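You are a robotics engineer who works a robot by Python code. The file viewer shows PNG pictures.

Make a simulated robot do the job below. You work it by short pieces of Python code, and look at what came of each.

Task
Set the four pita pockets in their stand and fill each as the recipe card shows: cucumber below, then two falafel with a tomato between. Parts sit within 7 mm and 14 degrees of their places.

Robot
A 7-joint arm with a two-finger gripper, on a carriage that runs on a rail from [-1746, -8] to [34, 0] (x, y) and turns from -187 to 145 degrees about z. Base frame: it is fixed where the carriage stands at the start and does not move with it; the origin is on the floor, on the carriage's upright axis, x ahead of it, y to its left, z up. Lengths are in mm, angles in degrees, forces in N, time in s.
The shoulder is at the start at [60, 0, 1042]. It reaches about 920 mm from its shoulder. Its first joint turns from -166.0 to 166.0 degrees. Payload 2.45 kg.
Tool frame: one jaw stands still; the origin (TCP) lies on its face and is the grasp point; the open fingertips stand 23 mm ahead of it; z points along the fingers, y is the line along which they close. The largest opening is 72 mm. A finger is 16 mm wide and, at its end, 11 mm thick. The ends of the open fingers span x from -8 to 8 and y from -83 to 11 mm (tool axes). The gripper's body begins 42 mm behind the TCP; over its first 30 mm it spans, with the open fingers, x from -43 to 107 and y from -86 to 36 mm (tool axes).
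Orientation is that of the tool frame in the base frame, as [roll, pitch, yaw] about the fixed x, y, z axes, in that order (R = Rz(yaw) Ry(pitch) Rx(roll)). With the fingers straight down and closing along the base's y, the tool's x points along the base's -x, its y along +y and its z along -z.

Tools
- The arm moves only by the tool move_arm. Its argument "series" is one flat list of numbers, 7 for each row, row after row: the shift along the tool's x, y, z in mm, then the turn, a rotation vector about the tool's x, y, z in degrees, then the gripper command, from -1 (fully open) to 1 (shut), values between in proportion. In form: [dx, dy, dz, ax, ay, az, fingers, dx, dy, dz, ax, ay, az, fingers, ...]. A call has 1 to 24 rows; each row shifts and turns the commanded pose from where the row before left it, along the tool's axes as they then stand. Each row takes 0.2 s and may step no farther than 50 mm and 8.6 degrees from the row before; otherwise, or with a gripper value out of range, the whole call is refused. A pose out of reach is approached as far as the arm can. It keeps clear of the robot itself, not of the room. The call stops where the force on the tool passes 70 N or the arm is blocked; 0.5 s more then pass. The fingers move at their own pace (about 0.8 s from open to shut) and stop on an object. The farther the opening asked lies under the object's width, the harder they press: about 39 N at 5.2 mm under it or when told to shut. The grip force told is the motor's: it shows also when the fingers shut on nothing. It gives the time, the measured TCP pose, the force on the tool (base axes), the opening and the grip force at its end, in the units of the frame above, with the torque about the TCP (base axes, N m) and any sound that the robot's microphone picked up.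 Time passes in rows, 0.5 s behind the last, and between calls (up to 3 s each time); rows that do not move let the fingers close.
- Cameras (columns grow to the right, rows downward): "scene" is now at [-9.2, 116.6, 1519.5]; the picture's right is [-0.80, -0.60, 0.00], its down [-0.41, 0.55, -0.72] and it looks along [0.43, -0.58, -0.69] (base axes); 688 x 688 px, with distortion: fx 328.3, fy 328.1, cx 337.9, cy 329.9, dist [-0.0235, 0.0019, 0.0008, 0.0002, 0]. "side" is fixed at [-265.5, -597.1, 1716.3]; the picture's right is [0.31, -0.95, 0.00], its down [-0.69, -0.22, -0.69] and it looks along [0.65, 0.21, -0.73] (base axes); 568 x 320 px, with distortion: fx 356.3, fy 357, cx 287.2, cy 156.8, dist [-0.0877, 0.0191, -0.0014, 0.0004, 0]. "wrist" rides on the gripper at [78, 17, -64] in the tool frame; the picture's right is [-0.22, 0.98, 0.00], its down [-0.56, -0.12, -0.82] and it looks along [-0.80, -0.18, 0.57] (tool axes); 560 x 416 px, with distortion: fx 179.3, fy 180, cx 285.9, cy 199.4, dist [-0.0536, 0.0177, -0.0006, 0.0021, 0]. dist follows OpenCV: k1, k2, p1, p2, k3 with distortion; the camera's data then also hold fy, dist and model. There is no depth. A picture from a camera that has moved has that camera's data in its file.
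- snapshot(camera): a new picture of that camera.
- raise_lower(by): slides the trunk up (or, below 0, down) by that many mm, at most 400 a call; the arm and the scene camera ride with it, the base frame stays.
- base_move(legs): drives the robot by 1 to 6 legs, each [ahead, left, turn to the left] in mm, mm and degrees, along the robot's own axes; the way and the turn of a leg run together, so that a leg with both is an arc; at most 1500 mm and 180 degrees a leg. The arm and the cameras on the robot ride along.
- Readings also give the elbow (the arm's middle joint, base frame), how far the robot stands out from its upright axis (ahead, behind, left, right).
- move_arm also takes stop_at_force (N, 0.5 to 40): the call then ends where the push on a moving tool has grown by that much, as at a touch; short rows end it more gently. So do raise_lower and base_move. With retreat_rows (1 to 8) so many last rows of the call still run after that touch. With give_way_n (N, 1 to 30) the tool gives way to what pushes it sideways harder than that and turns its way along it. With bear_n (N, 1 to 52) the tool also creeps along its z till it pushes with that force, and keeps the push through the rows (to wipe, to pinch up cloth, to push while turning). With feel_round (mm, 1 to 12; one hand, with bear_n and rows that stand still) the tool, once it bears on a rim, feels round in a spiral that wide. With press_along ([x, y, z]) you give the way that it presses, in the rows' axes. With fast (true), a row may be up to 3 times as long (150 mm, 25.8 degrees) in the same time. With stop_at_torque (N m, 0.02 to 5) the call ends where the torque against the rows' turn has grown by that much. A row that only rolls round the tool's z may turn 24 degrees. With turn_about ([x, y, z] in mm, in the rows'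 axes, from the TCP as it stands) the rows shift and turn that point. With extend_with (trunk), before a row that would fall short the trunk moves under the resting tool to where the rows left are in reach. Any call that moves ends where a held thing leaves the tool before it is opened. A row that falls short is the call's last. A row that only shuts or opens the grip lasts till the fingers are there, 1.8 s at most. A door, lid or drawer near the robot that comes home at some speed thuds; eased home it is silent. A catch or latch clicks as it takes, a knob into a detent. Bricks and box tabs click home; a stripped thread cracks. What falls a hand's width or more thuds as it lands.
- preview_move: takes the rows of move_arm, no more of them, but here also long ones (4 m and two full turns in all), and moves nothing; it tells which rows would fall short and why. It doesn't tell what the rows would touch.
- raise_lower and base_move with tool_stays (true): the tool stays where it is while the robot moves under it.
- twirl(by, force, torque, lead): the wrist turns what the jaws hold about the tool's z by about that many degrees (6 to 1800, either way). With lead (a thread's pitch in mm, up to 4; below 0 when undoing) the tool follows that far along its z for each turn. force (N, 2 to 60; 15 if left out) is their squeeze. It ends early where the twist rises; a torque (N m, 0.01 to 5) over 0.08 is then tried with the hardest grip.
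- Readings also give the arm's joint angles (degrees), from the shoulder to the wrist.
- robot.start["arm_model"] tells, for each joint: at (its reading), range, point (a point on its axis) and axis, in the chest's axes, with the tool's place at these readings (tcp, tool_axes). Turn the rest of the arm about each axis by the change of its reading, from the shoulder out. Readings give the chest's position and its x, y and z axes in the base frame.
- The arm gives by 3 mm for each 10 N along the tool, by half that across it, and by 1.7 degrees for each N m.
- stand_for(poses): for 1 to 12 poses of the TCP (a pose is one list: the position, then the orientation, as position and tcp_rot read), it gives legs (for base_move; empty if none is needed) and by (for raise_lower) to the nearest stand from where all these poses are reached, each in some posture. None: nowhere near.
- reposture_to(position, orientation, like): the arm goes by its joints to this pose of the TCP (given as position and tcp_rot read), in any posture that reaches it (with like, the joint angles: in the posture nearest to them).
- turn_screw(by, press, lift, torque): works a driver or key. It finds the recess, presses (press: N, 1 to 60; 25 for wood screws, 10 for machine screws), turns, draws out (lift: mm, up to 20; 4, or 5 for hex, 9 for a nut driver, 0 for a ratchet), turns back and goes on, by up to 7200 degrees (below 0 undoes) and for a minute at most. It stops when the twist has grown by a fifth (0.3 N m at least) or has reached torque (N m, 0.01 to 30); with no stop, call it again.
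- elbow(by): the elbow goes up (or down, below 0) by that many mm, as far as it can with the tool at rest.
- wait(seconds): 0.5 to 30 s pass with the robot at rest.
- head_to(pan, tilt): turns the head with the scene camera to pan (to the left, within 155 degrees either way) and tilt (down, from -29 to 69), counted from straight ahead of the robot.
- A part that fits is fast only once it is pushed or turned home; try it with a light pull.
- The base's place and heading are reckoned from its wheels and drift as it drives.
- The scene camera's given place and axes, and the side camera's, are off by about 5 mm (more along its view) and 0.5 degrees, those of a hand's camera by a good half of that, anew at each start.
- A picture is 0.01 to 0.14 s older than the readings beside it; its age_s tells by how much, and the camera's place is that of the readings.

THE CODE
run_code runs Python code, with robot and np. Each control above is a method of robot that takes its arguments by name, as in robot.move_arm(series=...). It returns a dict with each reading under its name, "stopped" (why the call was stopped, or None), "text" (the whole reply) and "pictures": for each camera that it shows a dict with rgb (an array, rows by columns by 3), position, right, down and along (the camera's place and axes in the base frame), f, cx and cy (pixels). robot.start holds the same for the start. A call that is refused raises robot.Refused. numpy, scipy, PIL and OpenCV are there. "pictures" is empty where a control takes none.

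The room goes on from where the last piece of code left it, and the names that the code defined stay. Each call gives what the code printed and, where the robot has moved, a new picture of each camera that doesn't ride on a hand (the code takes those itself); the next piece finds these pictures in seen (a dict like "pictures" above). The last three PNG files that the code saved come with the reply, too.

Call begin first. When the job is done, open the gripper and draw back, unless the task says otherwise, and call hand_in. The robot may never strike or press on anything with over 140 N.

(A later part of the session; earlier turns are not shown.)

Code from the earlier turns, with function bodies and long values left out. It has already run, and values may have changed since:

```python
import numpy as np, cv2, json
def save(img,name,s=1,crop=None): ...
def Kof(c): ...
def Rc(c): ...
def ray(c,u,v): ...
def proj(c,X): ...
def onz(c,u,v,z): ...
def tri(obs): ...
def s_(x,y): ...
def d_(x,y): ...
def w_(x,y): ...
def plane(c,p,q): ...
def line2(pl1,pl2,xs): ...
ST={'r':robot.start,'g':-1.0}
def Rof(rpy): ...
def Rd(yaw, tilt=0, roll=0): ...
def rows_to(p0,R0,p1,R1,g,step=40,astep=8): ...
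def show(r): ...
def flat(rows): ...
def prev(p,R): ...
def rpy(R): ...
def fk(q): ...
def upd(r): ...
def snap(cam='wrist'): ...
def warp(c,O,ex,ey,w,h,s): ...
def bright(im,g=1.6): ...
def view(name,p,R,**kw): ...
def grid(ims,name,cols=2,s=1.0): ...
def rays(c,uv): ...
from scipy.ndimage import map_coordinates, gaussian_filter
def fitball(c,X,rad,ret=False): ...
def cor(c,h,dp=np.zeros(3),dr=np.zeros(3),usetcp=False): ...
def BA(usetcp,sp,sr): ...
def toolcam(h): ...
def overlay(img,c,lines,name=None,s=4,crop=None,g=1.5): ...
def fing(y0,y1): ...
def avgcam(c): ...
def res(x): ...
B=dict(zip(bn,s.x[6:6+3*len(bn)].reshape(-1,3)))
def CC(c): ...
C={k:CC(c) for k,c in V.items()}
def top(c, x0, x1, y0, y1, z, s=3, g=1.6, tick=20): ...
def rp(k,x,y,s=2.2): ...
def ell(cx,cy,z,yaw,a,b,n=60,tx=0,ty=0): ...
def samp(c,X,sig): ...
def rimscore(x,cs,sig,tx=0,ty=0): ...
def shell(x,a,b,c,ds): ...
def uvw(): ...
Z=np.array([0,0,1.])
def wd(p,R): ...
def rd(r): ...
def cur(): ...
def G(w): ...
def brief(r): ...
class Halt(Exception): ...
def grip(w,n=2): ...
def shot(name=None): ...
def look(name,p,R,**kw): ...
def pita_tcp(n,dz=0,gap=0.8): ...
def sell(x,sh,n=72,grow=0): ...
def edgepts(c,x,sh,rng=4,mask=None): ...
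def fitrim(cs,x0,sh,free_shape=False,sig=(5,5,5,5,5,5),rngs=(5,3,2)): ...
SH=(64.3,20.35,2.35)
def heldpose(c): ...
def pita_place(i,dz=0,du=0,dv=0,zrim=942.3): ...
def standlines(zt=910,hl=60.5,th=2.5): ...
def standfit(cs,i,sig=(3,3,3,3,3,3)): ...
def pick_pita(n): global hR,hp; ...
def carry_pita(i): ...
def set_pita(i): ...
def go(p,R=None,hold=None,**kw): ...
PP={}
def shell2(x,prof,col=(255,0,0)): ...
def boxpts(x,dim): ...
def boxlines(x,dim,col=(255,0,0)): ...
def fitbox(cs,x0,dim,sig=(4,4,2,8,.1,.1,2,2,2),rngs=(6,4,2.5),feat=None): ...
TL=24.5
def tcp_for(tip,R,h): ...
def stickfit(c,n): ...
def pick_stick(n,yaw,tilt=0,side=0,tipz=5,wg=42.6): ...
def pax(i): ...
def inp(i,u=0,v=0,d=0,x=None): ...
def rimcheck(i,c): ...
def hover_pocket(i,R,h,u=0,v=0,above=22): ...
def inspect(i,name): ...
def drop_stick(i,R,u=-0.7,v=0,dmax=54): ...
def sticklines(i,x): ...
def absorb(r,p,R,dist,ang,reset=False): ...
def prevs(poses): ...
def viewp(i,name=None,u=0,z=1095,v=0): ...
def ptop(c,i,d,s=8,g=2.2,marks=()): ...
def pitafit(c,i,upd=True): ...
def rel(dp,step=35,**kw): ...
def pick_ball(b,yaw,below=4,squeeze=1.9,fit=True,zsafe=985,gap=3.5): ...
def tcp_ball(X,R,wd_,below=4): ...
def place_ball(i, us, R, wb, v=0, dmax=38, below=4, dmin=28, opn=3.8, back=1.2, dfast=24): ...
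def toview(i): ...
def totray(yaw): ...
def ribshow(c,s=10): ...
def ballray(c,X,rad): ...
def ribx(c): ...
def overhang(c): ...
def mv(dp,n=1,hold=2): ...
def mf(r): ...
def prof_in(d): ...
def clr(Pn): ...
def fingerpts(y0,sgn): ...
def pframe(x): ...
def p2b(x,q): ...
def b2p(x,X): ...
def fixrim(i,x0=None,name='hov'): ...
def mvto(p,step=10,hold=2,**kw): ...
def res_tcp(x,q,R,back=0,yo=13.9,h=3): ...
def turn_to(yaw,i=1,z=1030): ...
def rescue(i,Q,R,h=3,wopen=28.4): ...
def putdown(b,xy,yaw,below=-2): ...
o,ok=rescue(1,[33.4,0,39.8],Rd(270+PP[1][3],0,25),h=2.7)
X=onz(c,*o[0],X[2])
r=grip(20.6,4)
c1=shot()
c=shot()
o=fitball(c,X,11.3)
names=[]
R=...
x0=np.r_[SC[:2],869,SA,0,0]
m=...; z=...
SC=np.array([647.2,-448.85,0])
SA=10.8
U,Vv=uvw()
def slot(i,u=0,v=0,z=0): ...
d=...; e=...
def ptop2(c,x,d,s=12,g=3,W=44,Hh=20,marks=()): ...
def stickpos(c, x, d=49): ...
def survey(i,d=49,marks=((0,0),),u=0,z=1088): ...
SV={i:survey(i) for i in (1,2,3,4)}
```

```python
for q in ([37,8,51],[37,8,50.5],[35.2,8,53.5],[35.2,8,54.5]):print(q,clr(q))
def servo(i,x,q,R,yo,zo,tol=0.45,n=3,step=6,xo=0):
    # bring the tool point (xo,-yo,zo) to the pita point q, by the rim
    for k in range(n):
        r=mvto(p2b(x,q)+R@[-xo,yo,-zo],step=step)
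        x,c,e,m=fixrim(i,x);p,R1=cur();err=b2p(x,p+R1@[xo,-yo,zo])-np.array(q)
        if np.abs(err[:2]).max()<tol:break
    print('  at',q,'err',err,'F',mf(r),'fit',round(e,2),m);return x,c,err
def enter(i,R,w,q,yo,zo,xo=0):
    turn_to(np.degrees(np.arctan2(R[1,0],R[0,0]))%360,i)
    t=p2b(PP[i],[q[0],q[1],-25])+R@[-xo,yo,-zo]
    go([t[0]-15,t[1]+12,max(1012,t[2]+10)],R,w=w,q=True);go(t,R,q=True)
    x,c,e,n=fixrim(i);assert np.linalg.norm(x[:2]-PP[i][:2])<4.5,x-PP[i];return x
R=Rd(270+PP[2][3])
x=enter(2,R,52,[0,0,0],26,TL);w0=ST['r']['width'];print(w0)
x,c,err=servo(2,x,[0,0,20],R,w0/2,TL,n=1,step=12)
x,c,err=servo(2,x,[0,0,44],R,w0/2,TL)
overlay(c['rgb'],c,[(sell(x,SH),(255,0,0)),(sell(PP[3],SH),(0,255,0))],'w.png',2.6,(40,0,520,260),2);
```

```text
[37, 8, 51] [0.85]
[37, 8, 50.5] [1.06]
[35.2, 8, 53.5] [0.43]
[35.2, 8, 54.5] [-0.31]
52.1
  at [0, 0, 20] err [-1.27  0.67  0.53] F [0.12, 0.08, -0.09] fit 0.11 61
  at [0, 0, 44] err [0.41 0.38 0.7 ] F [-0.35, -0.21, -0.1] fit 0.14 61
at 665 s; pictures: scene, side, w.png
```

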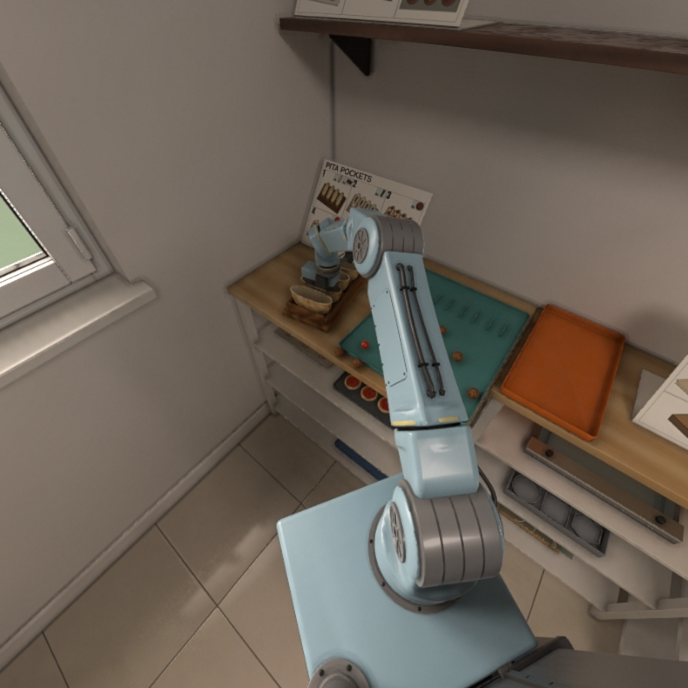

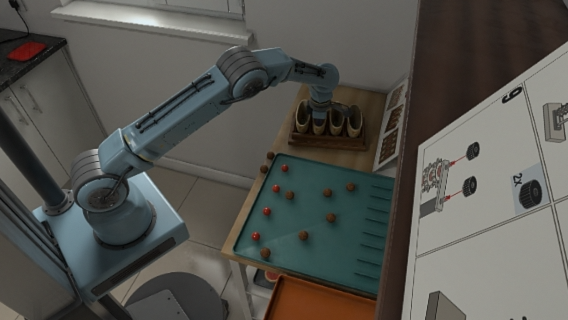

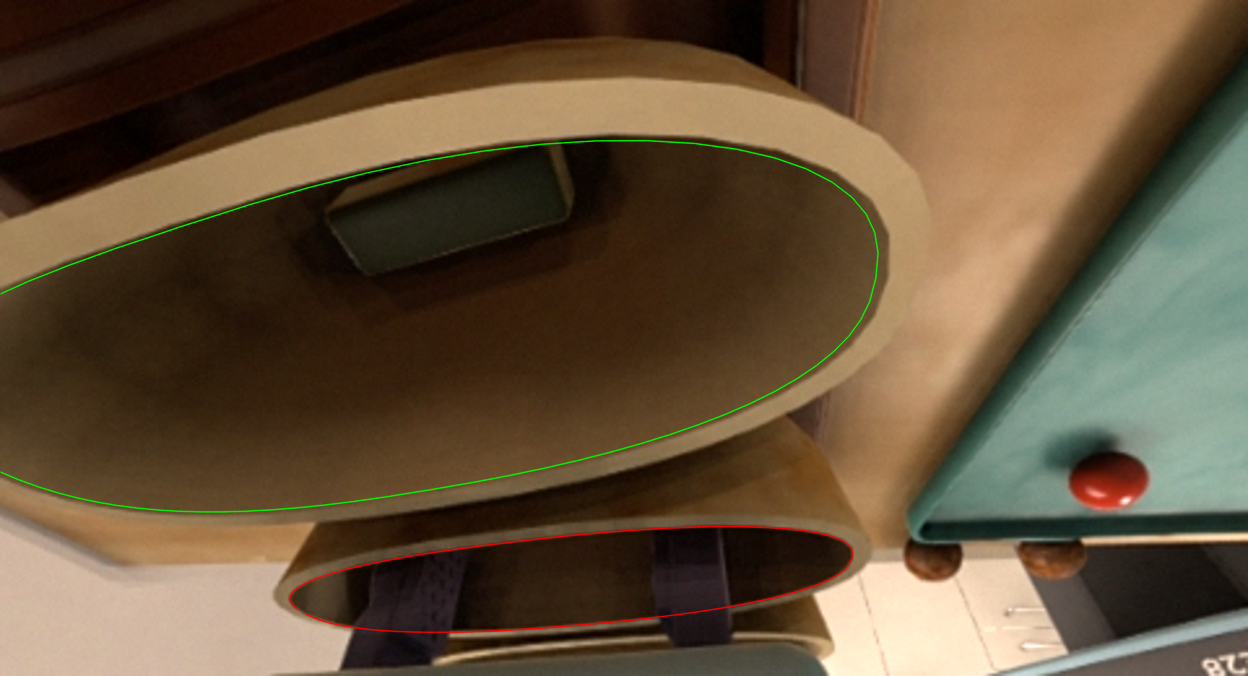

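```python
def where(i,x,yo,zo,tag=''):
    x2,c,e,m=fixrim(i,x);p,R1=cur();d=x2[:3]-slot(i)
    print(tag,'tool in pita',b2p(x2,p+R1@[0,-yo,zo]),'pita',np.array([d@U,d@Vv,d[2]]),x2[3:]-[SA,0,0],'F',mf(ST['r']));return x2
where(2,x,26,TL,'start')
mvto(p2b(x,[0,0,51.5])+R@[0,26,-TL],step=2);x=where(2,x,26,TL,'down')
grip(48.6,4);x=where(2,x,26,TL,'pushed')
mvto(p2b(x,[0,0,51.5])+R@[0,24.3,-TL],step=1);x=where(2,x,24.3,TL,'centred')
mvto(p2b(x,[0,0,53.8])+R@[0,24.3,-TL],step=1);x=where(2,x,24.3,TL,'seated')
```

```text
start tool in pita [ 0.34  0.37 44.7 ] pita [ -1.98   1.84 946.32] [-0.9  -0.1  -0.05] F [-0.35, -0.21, -0.1]
down tool in pita [-0.08 -1.66 50.35] pita [ -1.89   3.45 945.18] [-0.9  -0.13 -0.05] F [-0.11, -0.13, 0.05]
t 667.3 pos [613.1, -425.0, 918.6] F [-0.6, 0.2, 0.2] w 48.6 gf 0.0 J [14, 62, 17, 63, -36, 65, -143] 
pushed tool in pita [ 0.09 -1.58 50.41] pita [ -2.06   3.38 945.23] [-1.   -0.1  -0.07] F [-0.07, 0.27, 0.31]
centred tool in pita [-0.76 -0.37 51.13] pita [ -1.3    3.71 944.85] [-0.87 -0.05 -0.06] F [0.0, -0.26, 0.23]
seated tool in pita [ 0.64  0.09 53.22] pita [ -1.94   3.6  944.28] [-0.85 -0.34 -0.13] F [0.28, -0.74, 0.86]
at 670 s; pictures: scene, side
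```

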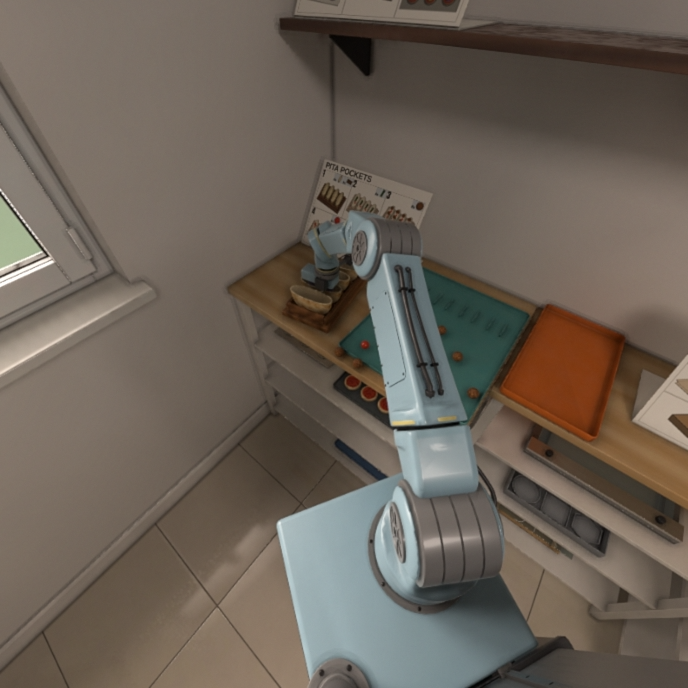

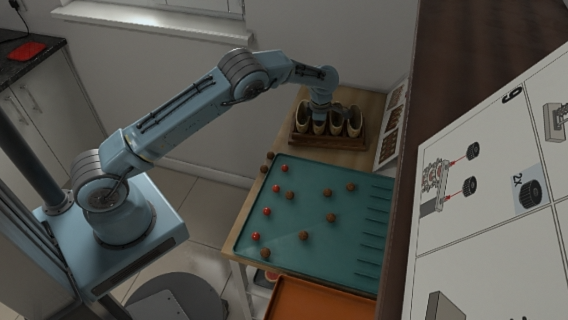

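```python
def relpair(i,j,x,xj):
    x2,c,e,m=fixrim(i,x);y,_,e2,m2=fitrim([c],xj,SH,sig=(3,3,2,1.5,.3,.3),rngs=(12,6,3,2))
    d=(x2[:3]-slot(i))-(y[:3]-slot(j));o=np.array([d@U,d@Vv,d[2]]);print('  rel',o,'roll',x2[4].round(2),'yaw',(x2[3]-y[3]).round(2),'F',mf(ST['r']),round(e2,2),m2);return x2,y,o
y0=PP[3].copy();y0[:3]+=x[:3]-PP[2][:3]
x,y,o0=relpair(2,3,x,y0)
mv(0.3*Z,hold=1)
goal=o0[:2]+[1.3,-1.6];o=o0
for k in range(4):
    e=goal-o[:2]
    if np.abs(e).max()<0.45:break
    mv(e[0]*U+e[1]*Vv,2,hold=3);x,y,o=relpair(2,3,x,y)
mvto(p2b(x,[0,0,48])+R@[0,24.3,-TL],step=1.5);x,y,o=relpair(2,3,x,y)
mv([0,0,80],6);ST['P']=1.5
turn_to(10);go(slot(2,-50,0,1020),Rd(SA,28),q=True)
SV[2]=survey(2);SV[3]=survey(3)
for c in (SV[2][0],SV[3][0]):
    xs=[fitrim([c],PP[i],SH,sig=(4,4,2,2,.1,.1),rngs=(6,4,2))[0] for i in (1,2,3,4)]
    print([np.array([(x[:3]-slot(i+1))@U,(x[:3]-slot(i+1))@Vv]).round(1).tolist() for i,x in enumerate(xs)])
grid([SV[2][2]],'g.png',1,0.8)
```

```text
rel [-4.05  1.39 -0.31] roll -0.37 yaw -0.82 F [0.28, -0.74, 0.86] 0.17 51
Traceback (most recent call last):
  File "code76", line 12, in <module>
    mv(e[0]*U+e[1]*Vv,2,hold=3);x,y,o=relpair(2,3,x,y)
                                      ~~~~~~~^^^^^^^^^
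  File "code76", line 3, in relpair
    x2,c,e,m=fixrim(i,x);y,_,e2,m2=fitrim([c],xj,SH,sig=(3,3,2,1.5,.3,.3),rngs=(12,6,3,2))
             ~~~~~~^^^^^
  File "code68", line 9, in fixrim
    assert n>20 and e<0.6,(n,e)
           ^^^^^^^^^^^^^^
AssertionError: (68, np.float64(0.6067417960594014))
at 671 s; pictures: scene, side
```

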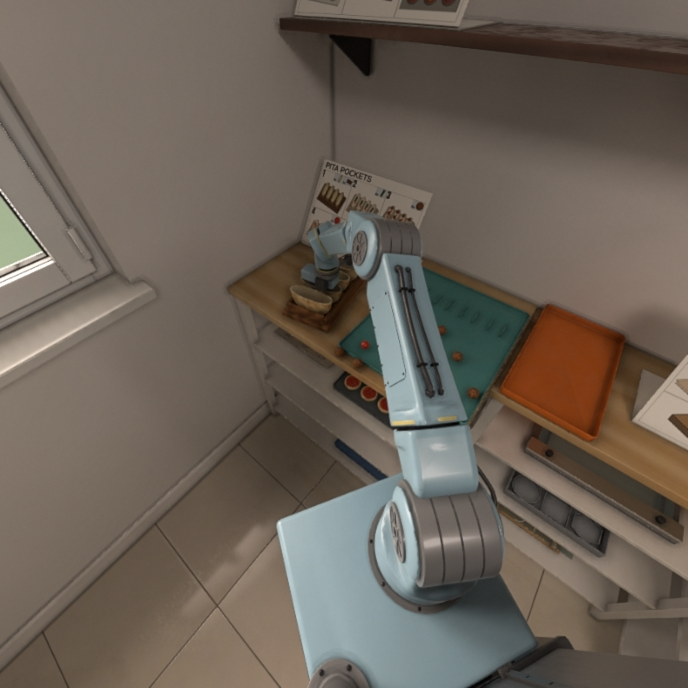

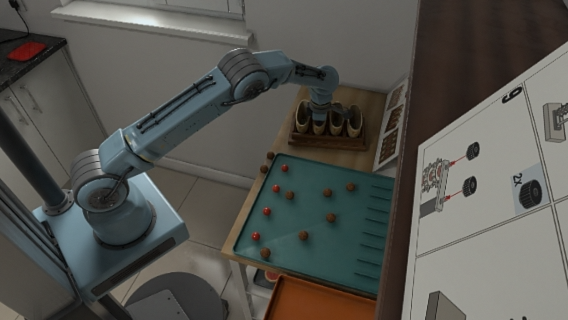

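```python
c=C['hov'];print(mf(ST['r']))
x2,_,e,n=fitrim([c],x,SH,sig=(3,3,2,2,4,3),rngs=(6,5,3,2,2));print(x2-x,e,n)
y2,_,e,n=fitrim([c],y,SH,sig=(3,3,2,2,1,1),rngs=(12,6,3,2));print(y2-y,e,n)
overlay(c['rgb'],c,[(sell(x2,SH),(255,0,0)),(sell(y2,SH),(0,255,0))],'w.png',2.8,(40,40,520,290),2);
```

```text
[0.31, -0.82, 2.03]
[-1.68 -3.45  1.37 -1.56 -1.25 -0.46] 0.6620453418542314 64
[ 1.62 -1.14  0.73 -0.07 -0.   -0.02] 0.1660410060089313 51
at 671 s; pictures: w.png
```

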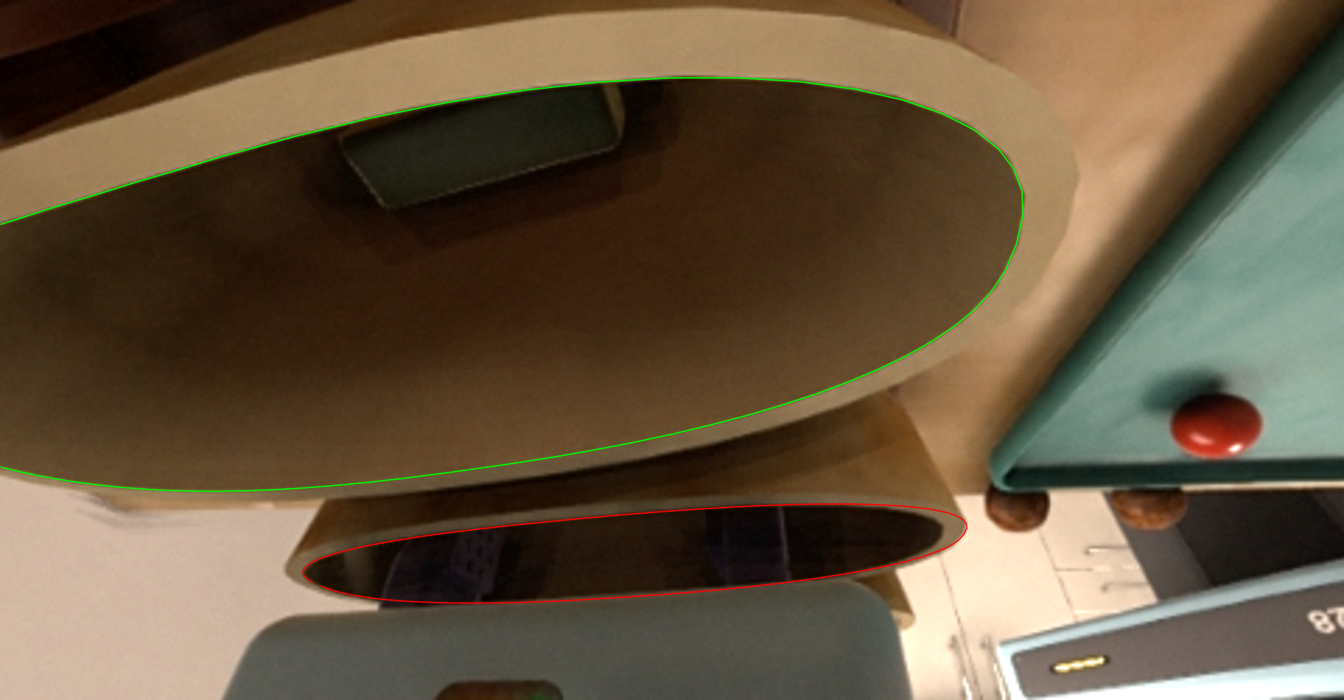

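```python
def edgepts(c,x,sh,rng=4,mask=None):
    if '_e' not in c: c['_e']=gaussian_filter(np.log(c['rgb'][...,:2].astype(float).mean(2)+25)*70,0.5)
    if '_s' not in c:
        from scipy.ndimage import spline_filter
        c['_s']=spline_filter(gaussian_filter(c['rgb'][...,:2].astype(float).mean(2),0.5))
    uv=proj(c,sell(x,sh));T=np.roll(uv,-1,0)-np.roll(uv,1,0);N=np.c_[T[:,1],-T[:,0]];N/=np.linalg.norm(N,axis=1)[:,None]
    if np.mean(np.sum(N*(uv-uv.mean(0)),1))<0:N=-N
    ss=np.arange(-rng,rng+.01,0.2);out=[];rgb=c['rgb'].astype(float)
    for i in range(len(uv)):
        q=uv[i]+ss[:,None]*N[i]
        if q.min()<1 or q[:,0].max()>558 or q[:,1].max()>414: continue
        ii=np.round(q).astype(int);px=rgb[ii[:,1],ii[:,0]]
        if ((px[:,2]>px[:,1]+3)&(px[:,0]>px[:,1])).any() or (px[:,2]>px[:,0]+4).any(): continue
        v=map_coordinates(c['_s'],[q[:,1],q[:,0]],order=3,prefilter=False);g=np.gradient(v,0.2);gr=g/(v+15)
        pk=[j for j in range(1,len(ss)-1) if g[j]>=g[j-1] and g[j]>=g[j+1] and g[j]>5 and gr[j]>0.45*gr.max()]
        if pk: out.append((i,q[pk[0]],N[i]))
    return out
def relpair(i,j,x,xj,q=False):
    P_=ST['P'];ST['P']=0;c=shot('hov');ST['P']=P_
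    y,_,e2,m2=fitrim([c],xj,SH,sig=(3,3,2,1.5,.3,.3),rngs=(14,6,3,2))
    x0=np.array(x);x0[:3]+=y[:3]-xj[:3];x0[4:]=0
    x2,_,e,m=fitrim([c],x0,SH,sig=(3,3,1,2,1,.6),rngs=(5,3,2))
    d=(x2[:3]-slot(i))-(y[:3]-slot(j));o=np.array([d@U,d@Vv,d[2]]);p,R1=cur()
    print('  rel',o,'roll',x2[4:].round(2),'yaw',(x2[3]-y[3]).round(2),'F',mf(ST['r']),'fit',round(e,2),m,round(e2,2),'tool',b2p(x2,p+R1@[0,-ST['r']['width']/2,TL]));return x2,y,o
x,y,o=relpair(2,3,x,y)
mv(0.9*Z,hold=3);x,y,o=relpair(2,3,x,y)
```

```text
rel [-3.75  0.95 -0.21] roll [-0.85  0.19] yaw -0.23 F [0.31, -0.82, 2.03] fit 0.6 69 0.18 tool [ 0.25  0.39 53.78]
  rel [-3.08  0.96 -0.2 ] roll [-0.58  0.12] yaw -0.18 F [-0.34, -0.53, 0.3] fit 0.55 69 0.2 tool [ 0.57  0.21 53.52]
at 672 s; pictures: scene, side
```

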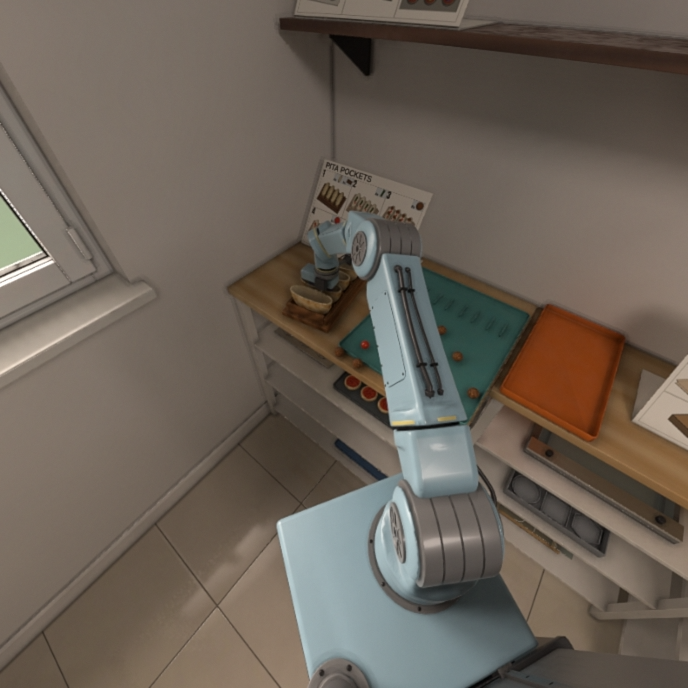

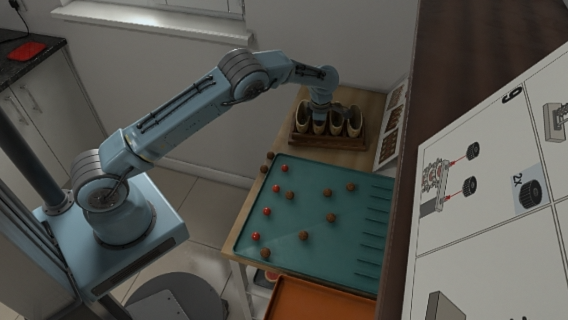

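```python
def toolin(y): p,R1=cur();return b2p(y,p+R1@[0,-24.3,TL])
t0=toolin(y);want=t0[:2]+[0.3,-1.3]
for k in range(4):
    e=want-toolin(y)[:2]
    if np.abs(e).max()<0.4:break
    mv(e[0]*U+e[1]*Vv,2,hold=3);x,y,o=relpair(2,3,x,y);print(toolin(y)-t0)
mv(5*Z,3);x,y,o=relpair(2,3,x,y)
mv([0,0,80],6);ST['P']=1.5
turn_to(10);go(slot(2,-50,0,1020),Rd(SA,28),q=True)
def allrims(c):
    xs=[fitrim([c],PP[i],SH,sig=(4,4,1,2,.1,.1),rngs=(6,4,2)) for i in (1,2,3,4)]
    print('   all',[np.array([(x[0][:3]-slot(i+1))@U,(x[0][:3]-slot(i+1))@Vv]).round(1).tolist() for i,x in enumerate(xs)],[round(x[2],2) for x in xs])
SV[2]=survey(2);allrims(SV[2][0]);SV[3]=survey(3);allrims(SV[3][0])
grid([SV[2][2]],'g.png',1,0.8)
```

```text
rel [-2.24  0.62 -0.03] roll [-0.78  0.31] yaw -0.64 F [-0.15, 0.35, 0.52] fit 0.55 68 0.19 tool [ 0.6  -0.71 53.37]
[ 0.73 -1.28 -0.32]
  rel [-2.39  0.5  -0.08] roll [-0.92  0.29] yaw -0.55 F [-0.23, -0.11, -0.11] fit 0.56 68 0.19 tool [-0.09 -1.08 53.24]
[-0.1  -1.75 -0.4 ]
  rel [-2.4   0.55 -0.1 ] roll [-0.87  0.28] yaw -0.65 F [-0.01, 0.37, -0.25] fit 0.58 68 0.19 tool [-0.07 -1.14 53.23]
[-0.08 -1.76 -0.39]
  rel [-2.46  0.6  -0.1 ] roll [-0.68  0.23] yaw -0.74 F [-0.05, -0.03, -0.02] fit 0.51 68 0.2 tool [ 0.73 -0.68 53.28]
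[ 0.76 -1.26 -0.34]
  rel [-2.63  1.15 -0.2 ] roll [-0.03 -0.06] yaw -1.44 F [0.05, -0.1, 0.36] fit 0.13 62 0.19 tool [ 1.01 -1.08 48.14]
pita 2 [  0.48   2.67 944.3 ] yaw -1.2 0.13 49 stick [-0.1  0.  46.6 14.4]
   all [[-0.1, 2.0], [0.5, 2.7], [3.1, 1.8], [-2.1, -0.9]] [np.float64(0.12), np.float64(0.11), np.float64(0.14), np.float64(0.11)]
pita 3 [  1.11   1.66 944.93] yaw -0.2 0.25 50 stick [-2.  -0.  46.8 14. ]
   all [[-1.9, 2.0], [-1.5, 2.7], [1.1, 1.7], [-4.2, -1.2]] [np.float64(0.13), np.float64(0.12), np.float64(0.25), np.float64(0.11)]
at 691 s; pictures: scene, side, g.png
```

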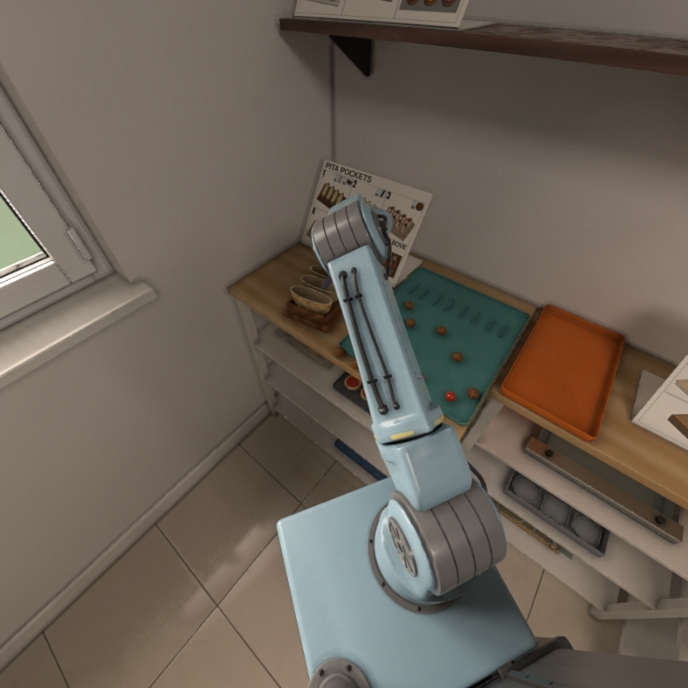

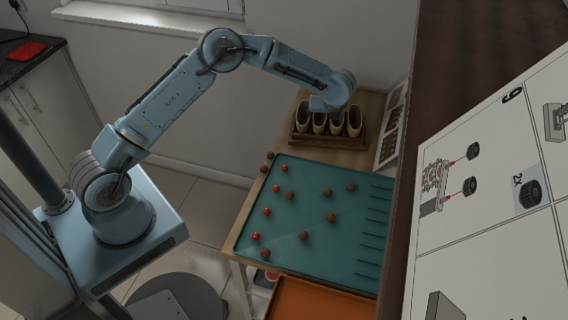

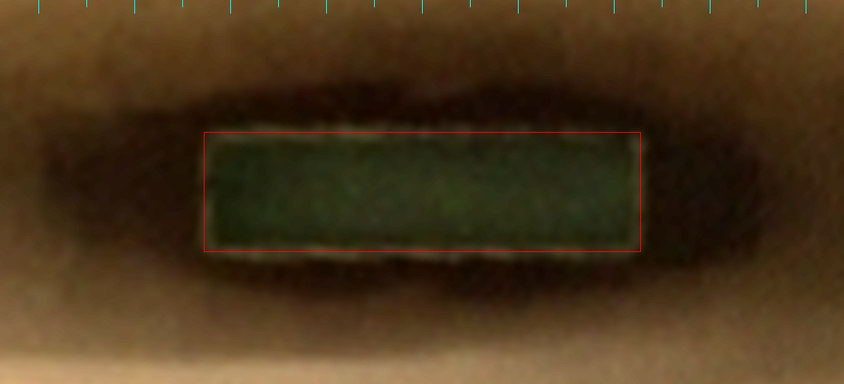

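```python
OFF={1:np.array([-0.6,1.5]),2:np.array([0.0,2.25]),3:np.array([2.6,1.3]),4:np.array([-2.65,-1.5])}
def setPP():
    for i in OFF: PP[i][:2]=slot(i,*OFF[i])[:2];PP[i][2]=944.6;PP[i][4:]=0
setPP()
def nudge(i,j,goal,stick=0.0,R=None):
    R=Rd(270+PP[i][3]) if R is None else R
    x=enter(i,R,48.6,[stick,0,0],24.3,TL);h=ST['r']['width']/2
    x,c,err=servo(i,x,[stick,0,20],R,h,TL,n=1,step=12);x,c,err=servo(i,x,[stick,0,45],R,h,TL,tol=0.6)
    y=PP[j].copy();y[:3]+=x[:3]-PP[i][:3];x,y,o=relpair(i,j,x,y)
    def tool(ref): p,R1=cur();return b2p(ref,p+R1@[0,-h,TL])
    def moveto(q,tol=0.5,n=3):
        nonlocal x,y
        for k in range(n):
            e=np.array(q)-tool(y)
            if np.abs(e[:2]).max()<tol and abs(e[2])<0.7:break
            mv(pframe(y)[1]@e,int(np.ceil(np.linalg.norm(e)/1.5)),hold=3);x,y,o=relpair(i,j,x,y)
    base=b2p(y,x[:3]);a=np.radians(x[3]-y[3]);print(' now',OFF[j]+o[:2])
    if stick<-0.5:
        moveto(base+[stick,0,51.3],0.7,2);moveto(base+[h-22.7,0,51.3],0.35)
    for it in range(2):
        cur_off=OFF[j]+o[:2];e=np.array(goal)-cur_off
        if np.abs(e).max()<0.55:break
        moveto(base+[0,0,53.2],0.7,2)
        over=e+np.where(np.abs(e)>0.4,np.sign(e),0)*[0.6,1.3]
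        moveto(base+[over[0],over[1],53.0],0.45)
        moveto(base+[e[0],e[1],46],1.0,1);x,y,o=relpair(i,j,x,y);base=b2p(y,x[:3]);print(' now',OFF[j]+o[:2])
    OFF[i]=OFF[j]+o[:2];PP[i][3]=x[3];setPP()
    mv([0,0,80],6);ST['P']=1.5
nudge(2,3,[0,0.8])
```

```text
at [0.0, 0, 20] err [-0.07 -0.52  0.18] F [-0.1, 0.3, 0.1] fit 0.12 61
  at [0.0, 0, 45] err [-0.18 -0.11  0.5 ] F [0.38, -0.26, 0.27] fit 0.11 63
  rel [-2.77  1.16 -0.25] roll [-0.14 -0.04] yaw -1.52 F [0.38, -0.26, 0.27] fit 0.12 63 0.18 tool [-0.19 -0.08 45.52]
 now [-0.17  2.46]
  rel [-2.95  1.36 -0.32] roll [ 0.03 -0.18] yaw -1.92 F [-0.11, -0.02, -0.01] fit 0.31 65 0.17 tool [ 1.2  -0.5  51.89]
  rel [-2.89  1.04 -0.26] roll [-0.9   0.06] yaw -1.45 F [0.28, -0.36, 0.61] fit 0.57 69 0.2 tool [-0.19  0.07 53.78]
  rel [-2.54 -4.5   0.42] roll [3.2  0.49] yaw -1.16 F [0.16, 0.2, 0.3] fit 0.61 68 0.17 tool [-0.2   2.22 53.35]
  rel [-1.   -4.11  1.42] roll [-2.72  1.12] yaw 0.53 F [-0.26, -0.1, 0.24] fit 0.68 65 0.16 tool [-1.28  3.23 55.29]
  rel [-0.79 -5.5   1.77] roll [-2.6   1.43] yaw 1.77 F [0.02, 0.25, 0.62] fit 0.59 65 0.15 tool [-1.68  3.46 55.23]
  rel [-0.81 -4.59  2.06] roll [-1.85  1.57] yaw 1.53 F [-0.17, 0.01, -0.29] fit 0.51 59 0.16 tool [-1.3   4.43 48.06]
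  rel [-0.75 -4.53  2.1 ] roll [-1.91  1.68] yaw 1.99 F [-0.17, 0.01, -0.29] fit 0.46 59 0.15 tool [-1.34  4.4  48.09]
 now [ 1.85 -3.23]
  rel [-1.91 -1.77  0.11] roll [-0.2   0.49] yaw -1.03 F [-0.33, 1.14, 2.91] fit 0.28 61 0.18 tool [ 1.92 -3.1  49.31]
  rel [-2.45 -1.53 -0.07] roll [0.02 0.09] yaw -1.85 F [-0.03, 0.35, 6.99] fit 0.12 63 0.15 tool [ 1.29 -3.26 49.33]
  rel [-1.68  1.04  0.05] roll [-0.24  0.06] yaw -3.04 F [-1.26, -2.32, 4.7] fit 0.13 63 0.16 tool [-2.85 -1.06 50.34]
  rel [-1.41  1.17 -0.06] roll [-0.14 -0.01] yaw -3.59 F [-2.36, -1.53, 5.48] fit 0.12 63 0.2 tool [-2.26 -1.17 50.46]
  rel [-1.25  1.28 -0.06] roll [-0.14 -0.1 ] yaw -4.11 F [-2.13, -2.72, 6.91] fit 0.13 64 0.16 tool [-2.35 -0.86 50.75]
  rel [-0.66  1.29 -0.2 ] roll [-0.17 -0.  ] yaw -4.4 F [0.07, -0.19, 0.01] fit 0.11 64 0.17 tool [-0.05  0.63 47.08]
  rel [-0.69  1.26 -0.19] roll [-0.16  0.01] yaw -4.4 F [0.07, -0.19, 0.01] fit 0.11 64 0.16 tool [-0.05  0.68 47.1 ]
 now [1.91 2.56]
at 722 s; pictures: scene, side
```

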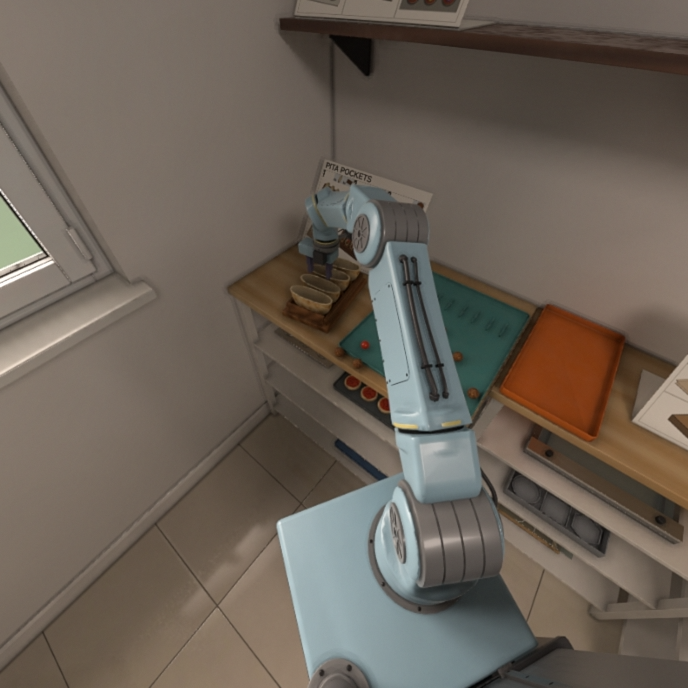

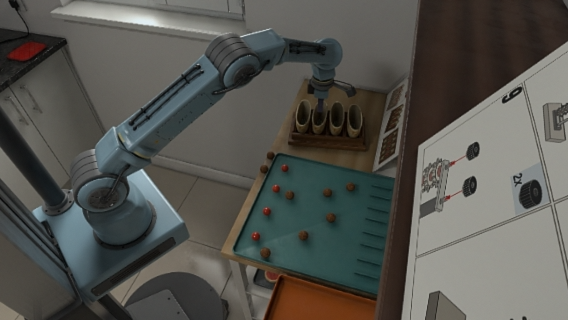

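```python
turn_to(10); go(slot(2,-50,0,1020),Rd(SA,28)); print(survey(2))
import inspect
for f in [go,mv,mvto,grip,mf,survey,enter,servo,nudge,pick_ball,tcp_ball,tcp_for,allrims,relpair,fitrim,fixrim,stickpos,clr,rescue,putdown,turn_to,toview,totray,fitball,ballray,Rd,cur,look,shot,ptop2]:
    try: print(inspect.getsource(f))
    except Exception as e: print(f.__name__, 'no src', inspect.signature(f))
```

```text
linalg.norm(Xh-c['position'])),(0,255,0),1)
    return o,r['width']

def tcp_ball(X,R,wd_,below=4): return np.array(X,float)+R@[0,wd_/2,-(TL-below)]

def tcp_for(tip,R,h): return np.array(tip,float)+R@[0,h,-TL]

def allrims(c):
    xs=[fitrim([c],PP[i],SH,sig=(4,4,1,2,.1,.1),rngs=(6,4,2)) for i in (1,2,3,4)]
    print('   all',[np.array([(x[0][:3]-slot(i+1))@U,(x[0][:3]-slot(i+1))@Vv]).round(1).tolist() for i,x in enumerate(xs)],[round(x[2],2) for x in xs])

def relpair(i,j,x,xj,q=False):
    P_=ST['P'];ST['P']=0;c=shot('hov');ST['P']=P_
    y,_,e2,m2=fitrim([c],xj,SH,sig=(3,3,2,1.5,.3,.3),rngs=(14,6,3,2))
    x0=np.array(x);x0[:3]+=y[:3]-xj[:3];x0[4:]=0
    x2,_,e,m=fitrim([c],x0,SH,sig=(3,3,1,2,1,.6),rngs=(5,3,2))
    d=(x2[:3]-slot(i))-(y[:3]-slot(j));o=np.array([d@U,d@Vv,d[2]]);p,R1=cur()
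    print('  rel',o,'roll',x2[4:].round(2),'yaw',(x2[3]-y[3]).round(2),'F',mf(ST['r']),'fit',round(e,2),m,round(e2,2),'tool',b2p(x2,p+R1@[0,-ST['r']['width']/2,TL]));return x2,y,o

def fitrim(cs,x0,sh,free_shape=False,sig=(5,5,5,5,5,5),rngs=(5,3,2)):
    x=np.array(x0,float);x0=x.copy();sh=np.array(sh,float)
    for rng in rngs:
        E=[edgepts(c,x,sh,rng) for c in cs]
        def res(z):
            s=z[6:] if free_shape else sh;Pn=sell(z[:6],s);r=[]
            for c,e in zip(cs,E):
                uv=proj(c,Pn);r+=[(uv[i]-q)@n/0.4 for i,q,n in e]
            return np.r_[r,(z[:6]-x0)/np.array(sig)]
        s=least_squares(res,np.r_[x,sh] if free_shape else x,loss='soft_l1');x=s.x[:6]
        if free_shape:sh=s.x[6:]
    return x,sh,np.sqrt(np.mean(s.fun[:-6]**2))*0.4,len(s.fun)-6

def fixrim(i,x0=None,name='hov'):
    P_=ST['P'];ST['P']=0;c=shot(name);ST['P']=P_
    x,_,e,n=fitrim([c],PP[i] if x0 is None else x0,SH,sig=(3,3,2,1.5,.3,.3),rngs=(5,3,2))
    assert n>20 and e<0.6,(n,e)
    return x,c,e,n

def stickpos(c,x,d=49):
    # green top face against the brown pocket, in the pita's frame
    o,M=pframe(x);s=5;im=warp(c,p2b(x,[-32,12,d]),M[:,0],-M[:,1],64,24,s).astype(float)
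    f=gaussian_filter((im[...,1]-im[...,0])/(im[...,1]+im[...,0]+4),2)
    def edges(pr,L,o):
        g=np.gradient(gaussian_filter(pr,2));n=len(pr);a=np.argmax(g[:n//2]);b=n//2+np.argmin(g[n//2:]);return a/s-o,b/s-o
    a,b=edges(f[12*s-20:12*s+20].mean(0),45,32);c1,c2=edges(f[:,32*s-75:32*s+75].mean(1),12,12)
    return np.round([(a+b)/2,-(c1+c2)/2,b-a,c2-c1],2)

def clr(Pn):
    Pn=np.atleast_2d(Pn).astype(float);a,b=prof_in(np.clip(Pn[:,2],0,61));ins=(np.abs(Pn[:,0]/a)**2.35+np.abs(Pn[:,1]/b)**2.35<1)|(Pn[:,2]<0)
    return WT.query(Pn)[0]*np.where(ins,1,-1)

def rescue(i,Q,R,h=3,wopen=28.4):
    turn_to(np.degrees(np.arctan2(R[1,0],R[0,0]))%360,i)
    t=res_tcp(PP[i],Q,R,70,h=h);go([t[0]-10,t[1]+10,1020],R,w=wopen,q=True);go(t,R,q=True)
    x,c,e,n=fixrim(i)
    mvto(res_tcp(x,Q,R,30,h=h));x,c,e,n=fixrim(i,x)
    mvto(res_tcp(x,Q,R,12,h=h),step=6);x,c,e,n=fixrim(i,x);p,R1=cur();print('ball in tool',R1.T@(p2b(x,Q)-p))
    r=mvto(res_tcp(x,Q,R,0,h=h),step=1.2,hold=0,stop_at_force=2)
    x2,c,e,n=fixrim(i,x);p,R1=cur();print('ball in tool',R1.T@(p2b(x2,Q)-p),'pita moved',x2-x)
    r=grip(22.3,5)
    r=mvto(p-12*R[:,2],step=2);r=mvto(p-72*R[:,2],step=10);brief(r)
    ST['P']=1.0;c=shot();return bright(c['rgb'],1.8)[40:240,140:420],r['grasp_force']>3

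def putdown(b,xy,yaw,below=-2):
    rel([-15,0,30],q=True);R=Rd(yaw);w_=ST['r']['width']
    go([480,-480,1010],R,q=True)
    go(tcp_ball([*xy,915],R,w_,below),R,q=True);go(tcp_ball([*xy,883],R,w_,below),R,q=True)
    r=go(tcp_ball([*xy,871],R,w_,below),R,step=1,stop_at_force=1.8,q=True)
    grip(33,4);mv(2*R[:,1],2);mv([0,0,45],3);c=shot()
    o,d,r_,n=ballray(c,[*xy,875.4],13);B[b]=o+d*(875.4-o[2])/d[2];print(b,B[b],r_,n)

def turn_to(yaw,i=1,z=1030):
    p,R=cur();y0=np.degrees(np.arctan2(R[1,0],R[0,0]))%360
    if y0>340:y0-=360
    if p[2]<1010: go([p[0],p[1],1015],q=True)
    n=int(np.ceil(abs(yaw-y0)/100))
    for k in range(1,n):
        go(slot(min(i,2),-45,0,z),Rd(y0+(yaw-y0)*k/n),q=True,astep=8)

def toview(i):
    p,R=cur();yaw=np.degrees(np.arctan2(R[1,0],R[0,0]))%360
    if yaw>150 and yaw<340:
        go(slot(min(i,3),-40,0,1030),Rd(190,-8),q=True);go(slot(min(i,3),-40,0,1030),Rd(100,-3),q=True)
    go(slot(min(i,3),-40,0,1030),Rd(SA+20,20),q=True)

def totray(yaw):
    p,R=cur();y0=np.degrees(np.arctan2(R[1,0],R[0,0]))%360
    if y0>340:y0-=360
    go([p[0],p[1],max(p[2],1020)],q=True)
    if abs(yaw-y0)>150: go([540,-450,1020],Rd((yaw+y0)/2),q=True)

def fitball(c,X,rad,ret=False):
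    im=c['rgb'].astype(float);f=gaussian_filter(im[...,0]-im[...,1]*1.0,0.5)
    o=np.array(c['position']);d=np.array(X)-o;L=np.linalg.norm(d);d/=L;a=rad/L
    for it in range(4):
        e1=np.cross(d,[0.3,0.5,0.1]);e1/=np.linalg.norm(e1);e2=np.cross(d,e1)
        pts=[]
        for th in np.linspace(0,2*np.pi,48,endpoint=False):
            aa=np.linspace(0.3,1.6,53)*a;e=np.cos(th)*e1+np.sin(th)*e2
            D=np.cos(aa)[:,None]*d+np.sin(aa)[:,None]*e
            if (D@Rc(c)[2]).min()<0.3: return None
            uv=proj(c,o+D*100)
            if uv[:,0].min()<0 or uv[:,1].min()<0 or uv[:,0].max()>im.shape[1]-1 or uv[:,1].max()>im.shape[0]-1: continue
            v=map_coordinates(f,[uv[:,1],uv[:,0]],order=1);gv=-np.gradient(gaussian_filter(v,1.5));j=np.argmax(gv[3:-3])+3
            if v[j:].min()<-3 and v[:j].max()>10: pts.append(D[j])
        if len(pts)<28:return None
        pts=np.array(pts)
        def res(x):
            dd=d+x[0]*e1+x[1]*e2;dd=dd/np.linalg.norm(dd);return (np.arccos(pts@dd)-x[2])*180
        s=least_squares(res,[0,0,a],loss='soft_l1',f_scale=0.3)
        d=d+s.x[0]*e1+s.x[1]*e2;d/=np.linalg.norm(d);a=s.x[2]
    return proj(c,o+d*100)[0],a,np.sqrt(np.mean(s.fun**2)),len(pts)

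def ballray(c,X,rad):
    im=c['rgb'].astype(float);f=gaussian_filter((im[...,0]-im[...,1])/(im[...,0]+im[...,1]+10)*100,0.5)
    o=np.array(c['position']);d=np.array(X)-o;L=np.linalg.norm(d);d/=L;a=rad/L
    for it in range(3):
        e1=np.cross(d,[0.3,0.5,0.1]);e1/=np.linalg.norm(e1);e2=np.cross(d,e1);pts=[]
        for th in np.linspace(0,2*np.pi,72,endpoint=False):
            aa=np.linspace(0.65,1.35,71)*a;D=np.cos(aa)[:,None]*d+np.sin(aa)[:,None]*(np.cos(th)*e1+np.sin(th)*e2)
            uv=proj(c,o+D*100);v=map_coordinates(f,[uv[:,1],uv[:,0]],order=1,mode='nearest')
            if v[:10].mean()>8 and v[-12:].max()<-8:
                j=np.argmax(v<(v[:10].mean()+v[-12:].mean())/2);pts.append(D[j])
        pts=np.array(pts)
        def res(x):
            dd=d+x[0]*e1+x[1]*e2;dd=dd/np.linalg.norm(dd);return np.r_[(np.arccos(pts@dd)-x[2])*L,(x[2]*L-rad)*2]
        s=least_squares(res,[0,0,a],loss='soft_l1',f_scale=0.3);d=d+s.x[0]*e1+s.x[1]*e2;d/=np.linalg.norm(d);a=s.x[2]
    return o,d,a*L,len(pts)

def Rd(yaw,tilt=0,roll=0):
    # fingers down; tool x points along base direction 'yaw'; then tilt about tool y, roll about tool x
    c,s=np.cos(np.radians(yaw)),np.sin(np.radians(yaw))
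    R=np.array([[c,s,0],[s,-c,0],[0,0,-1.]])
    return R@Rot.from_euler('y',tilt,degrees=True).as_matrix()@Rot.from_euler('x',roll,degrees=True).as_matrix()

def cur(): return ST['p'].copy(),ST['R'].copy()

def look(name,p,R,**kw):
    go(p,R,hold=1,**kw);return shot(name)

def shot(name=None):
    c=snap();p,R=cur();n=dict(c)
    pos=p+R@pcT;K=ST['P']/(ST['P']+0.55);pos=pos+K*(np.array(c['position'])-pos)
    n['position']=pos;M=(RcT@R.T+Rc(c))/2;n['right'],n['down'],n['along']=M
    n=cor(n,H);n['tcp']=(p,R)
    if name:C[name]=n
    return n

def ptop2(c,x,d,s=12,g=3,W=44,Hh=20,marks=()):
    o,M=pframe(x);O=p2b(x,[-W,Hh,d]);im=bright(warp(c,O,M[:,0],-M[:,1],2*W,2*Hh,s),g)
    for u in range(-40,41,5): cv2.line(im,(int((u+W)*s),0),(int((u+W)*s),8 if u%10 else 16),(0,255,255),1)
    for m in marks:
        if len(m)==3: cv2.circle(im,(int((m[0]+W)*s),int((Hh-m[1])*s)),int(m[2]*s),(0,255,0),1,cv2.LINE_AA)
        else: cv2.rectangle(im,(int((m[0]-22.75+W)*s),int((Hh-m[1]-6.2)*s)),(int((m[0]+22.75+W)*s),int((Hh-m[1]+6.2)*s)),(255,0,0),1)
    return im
at 732 s; pictures: scene, side
```

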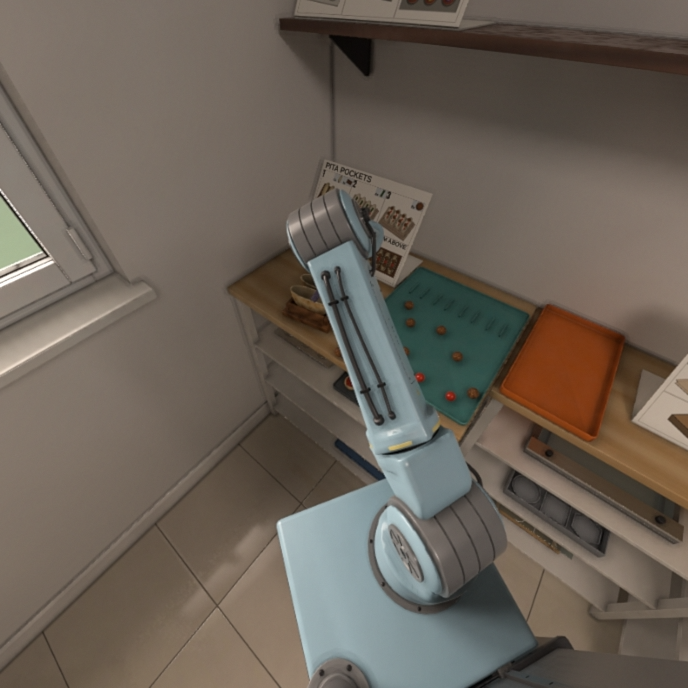

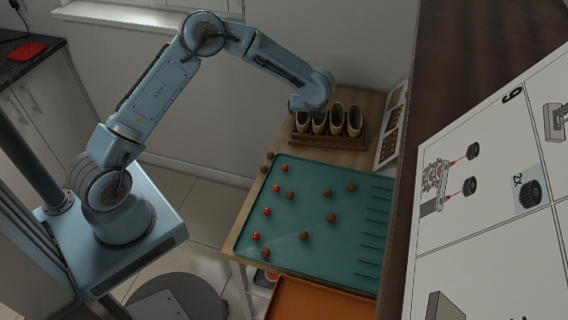

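```python
c,x,im=survey(2);allrims(c)
save(im,'s2.png') if True else None
print(OFF, SH)
save(cv2.resize(bright(c['rgb'],2.0),None,fx=2,fy=2,interpolation=cv2.INTER_CUBIC),'w.png')
```

```text
pita 2 [  2.42   2.76 945.29] yaw -4.3 0.14 49 stick [ 1.1  0.5 47.  14.2]
   all [[0.0, 1.9], [2.5, 2.8], [2.8, 1.7], [-2.5, -0.9]] [np.float64(0.13), np.float64(0.15), np.float64(0.15), np.float64(0.12)]
{1: array([-0.6,  1.5]), 2: array([1.91, 2.56]), 3: array([2.6, 1.3]), 4: array([-2.65, -1.5 ])} (64.3, 20.35, 2.35)
at 733 s; pictures: scene, side, s2.png, w.png
```

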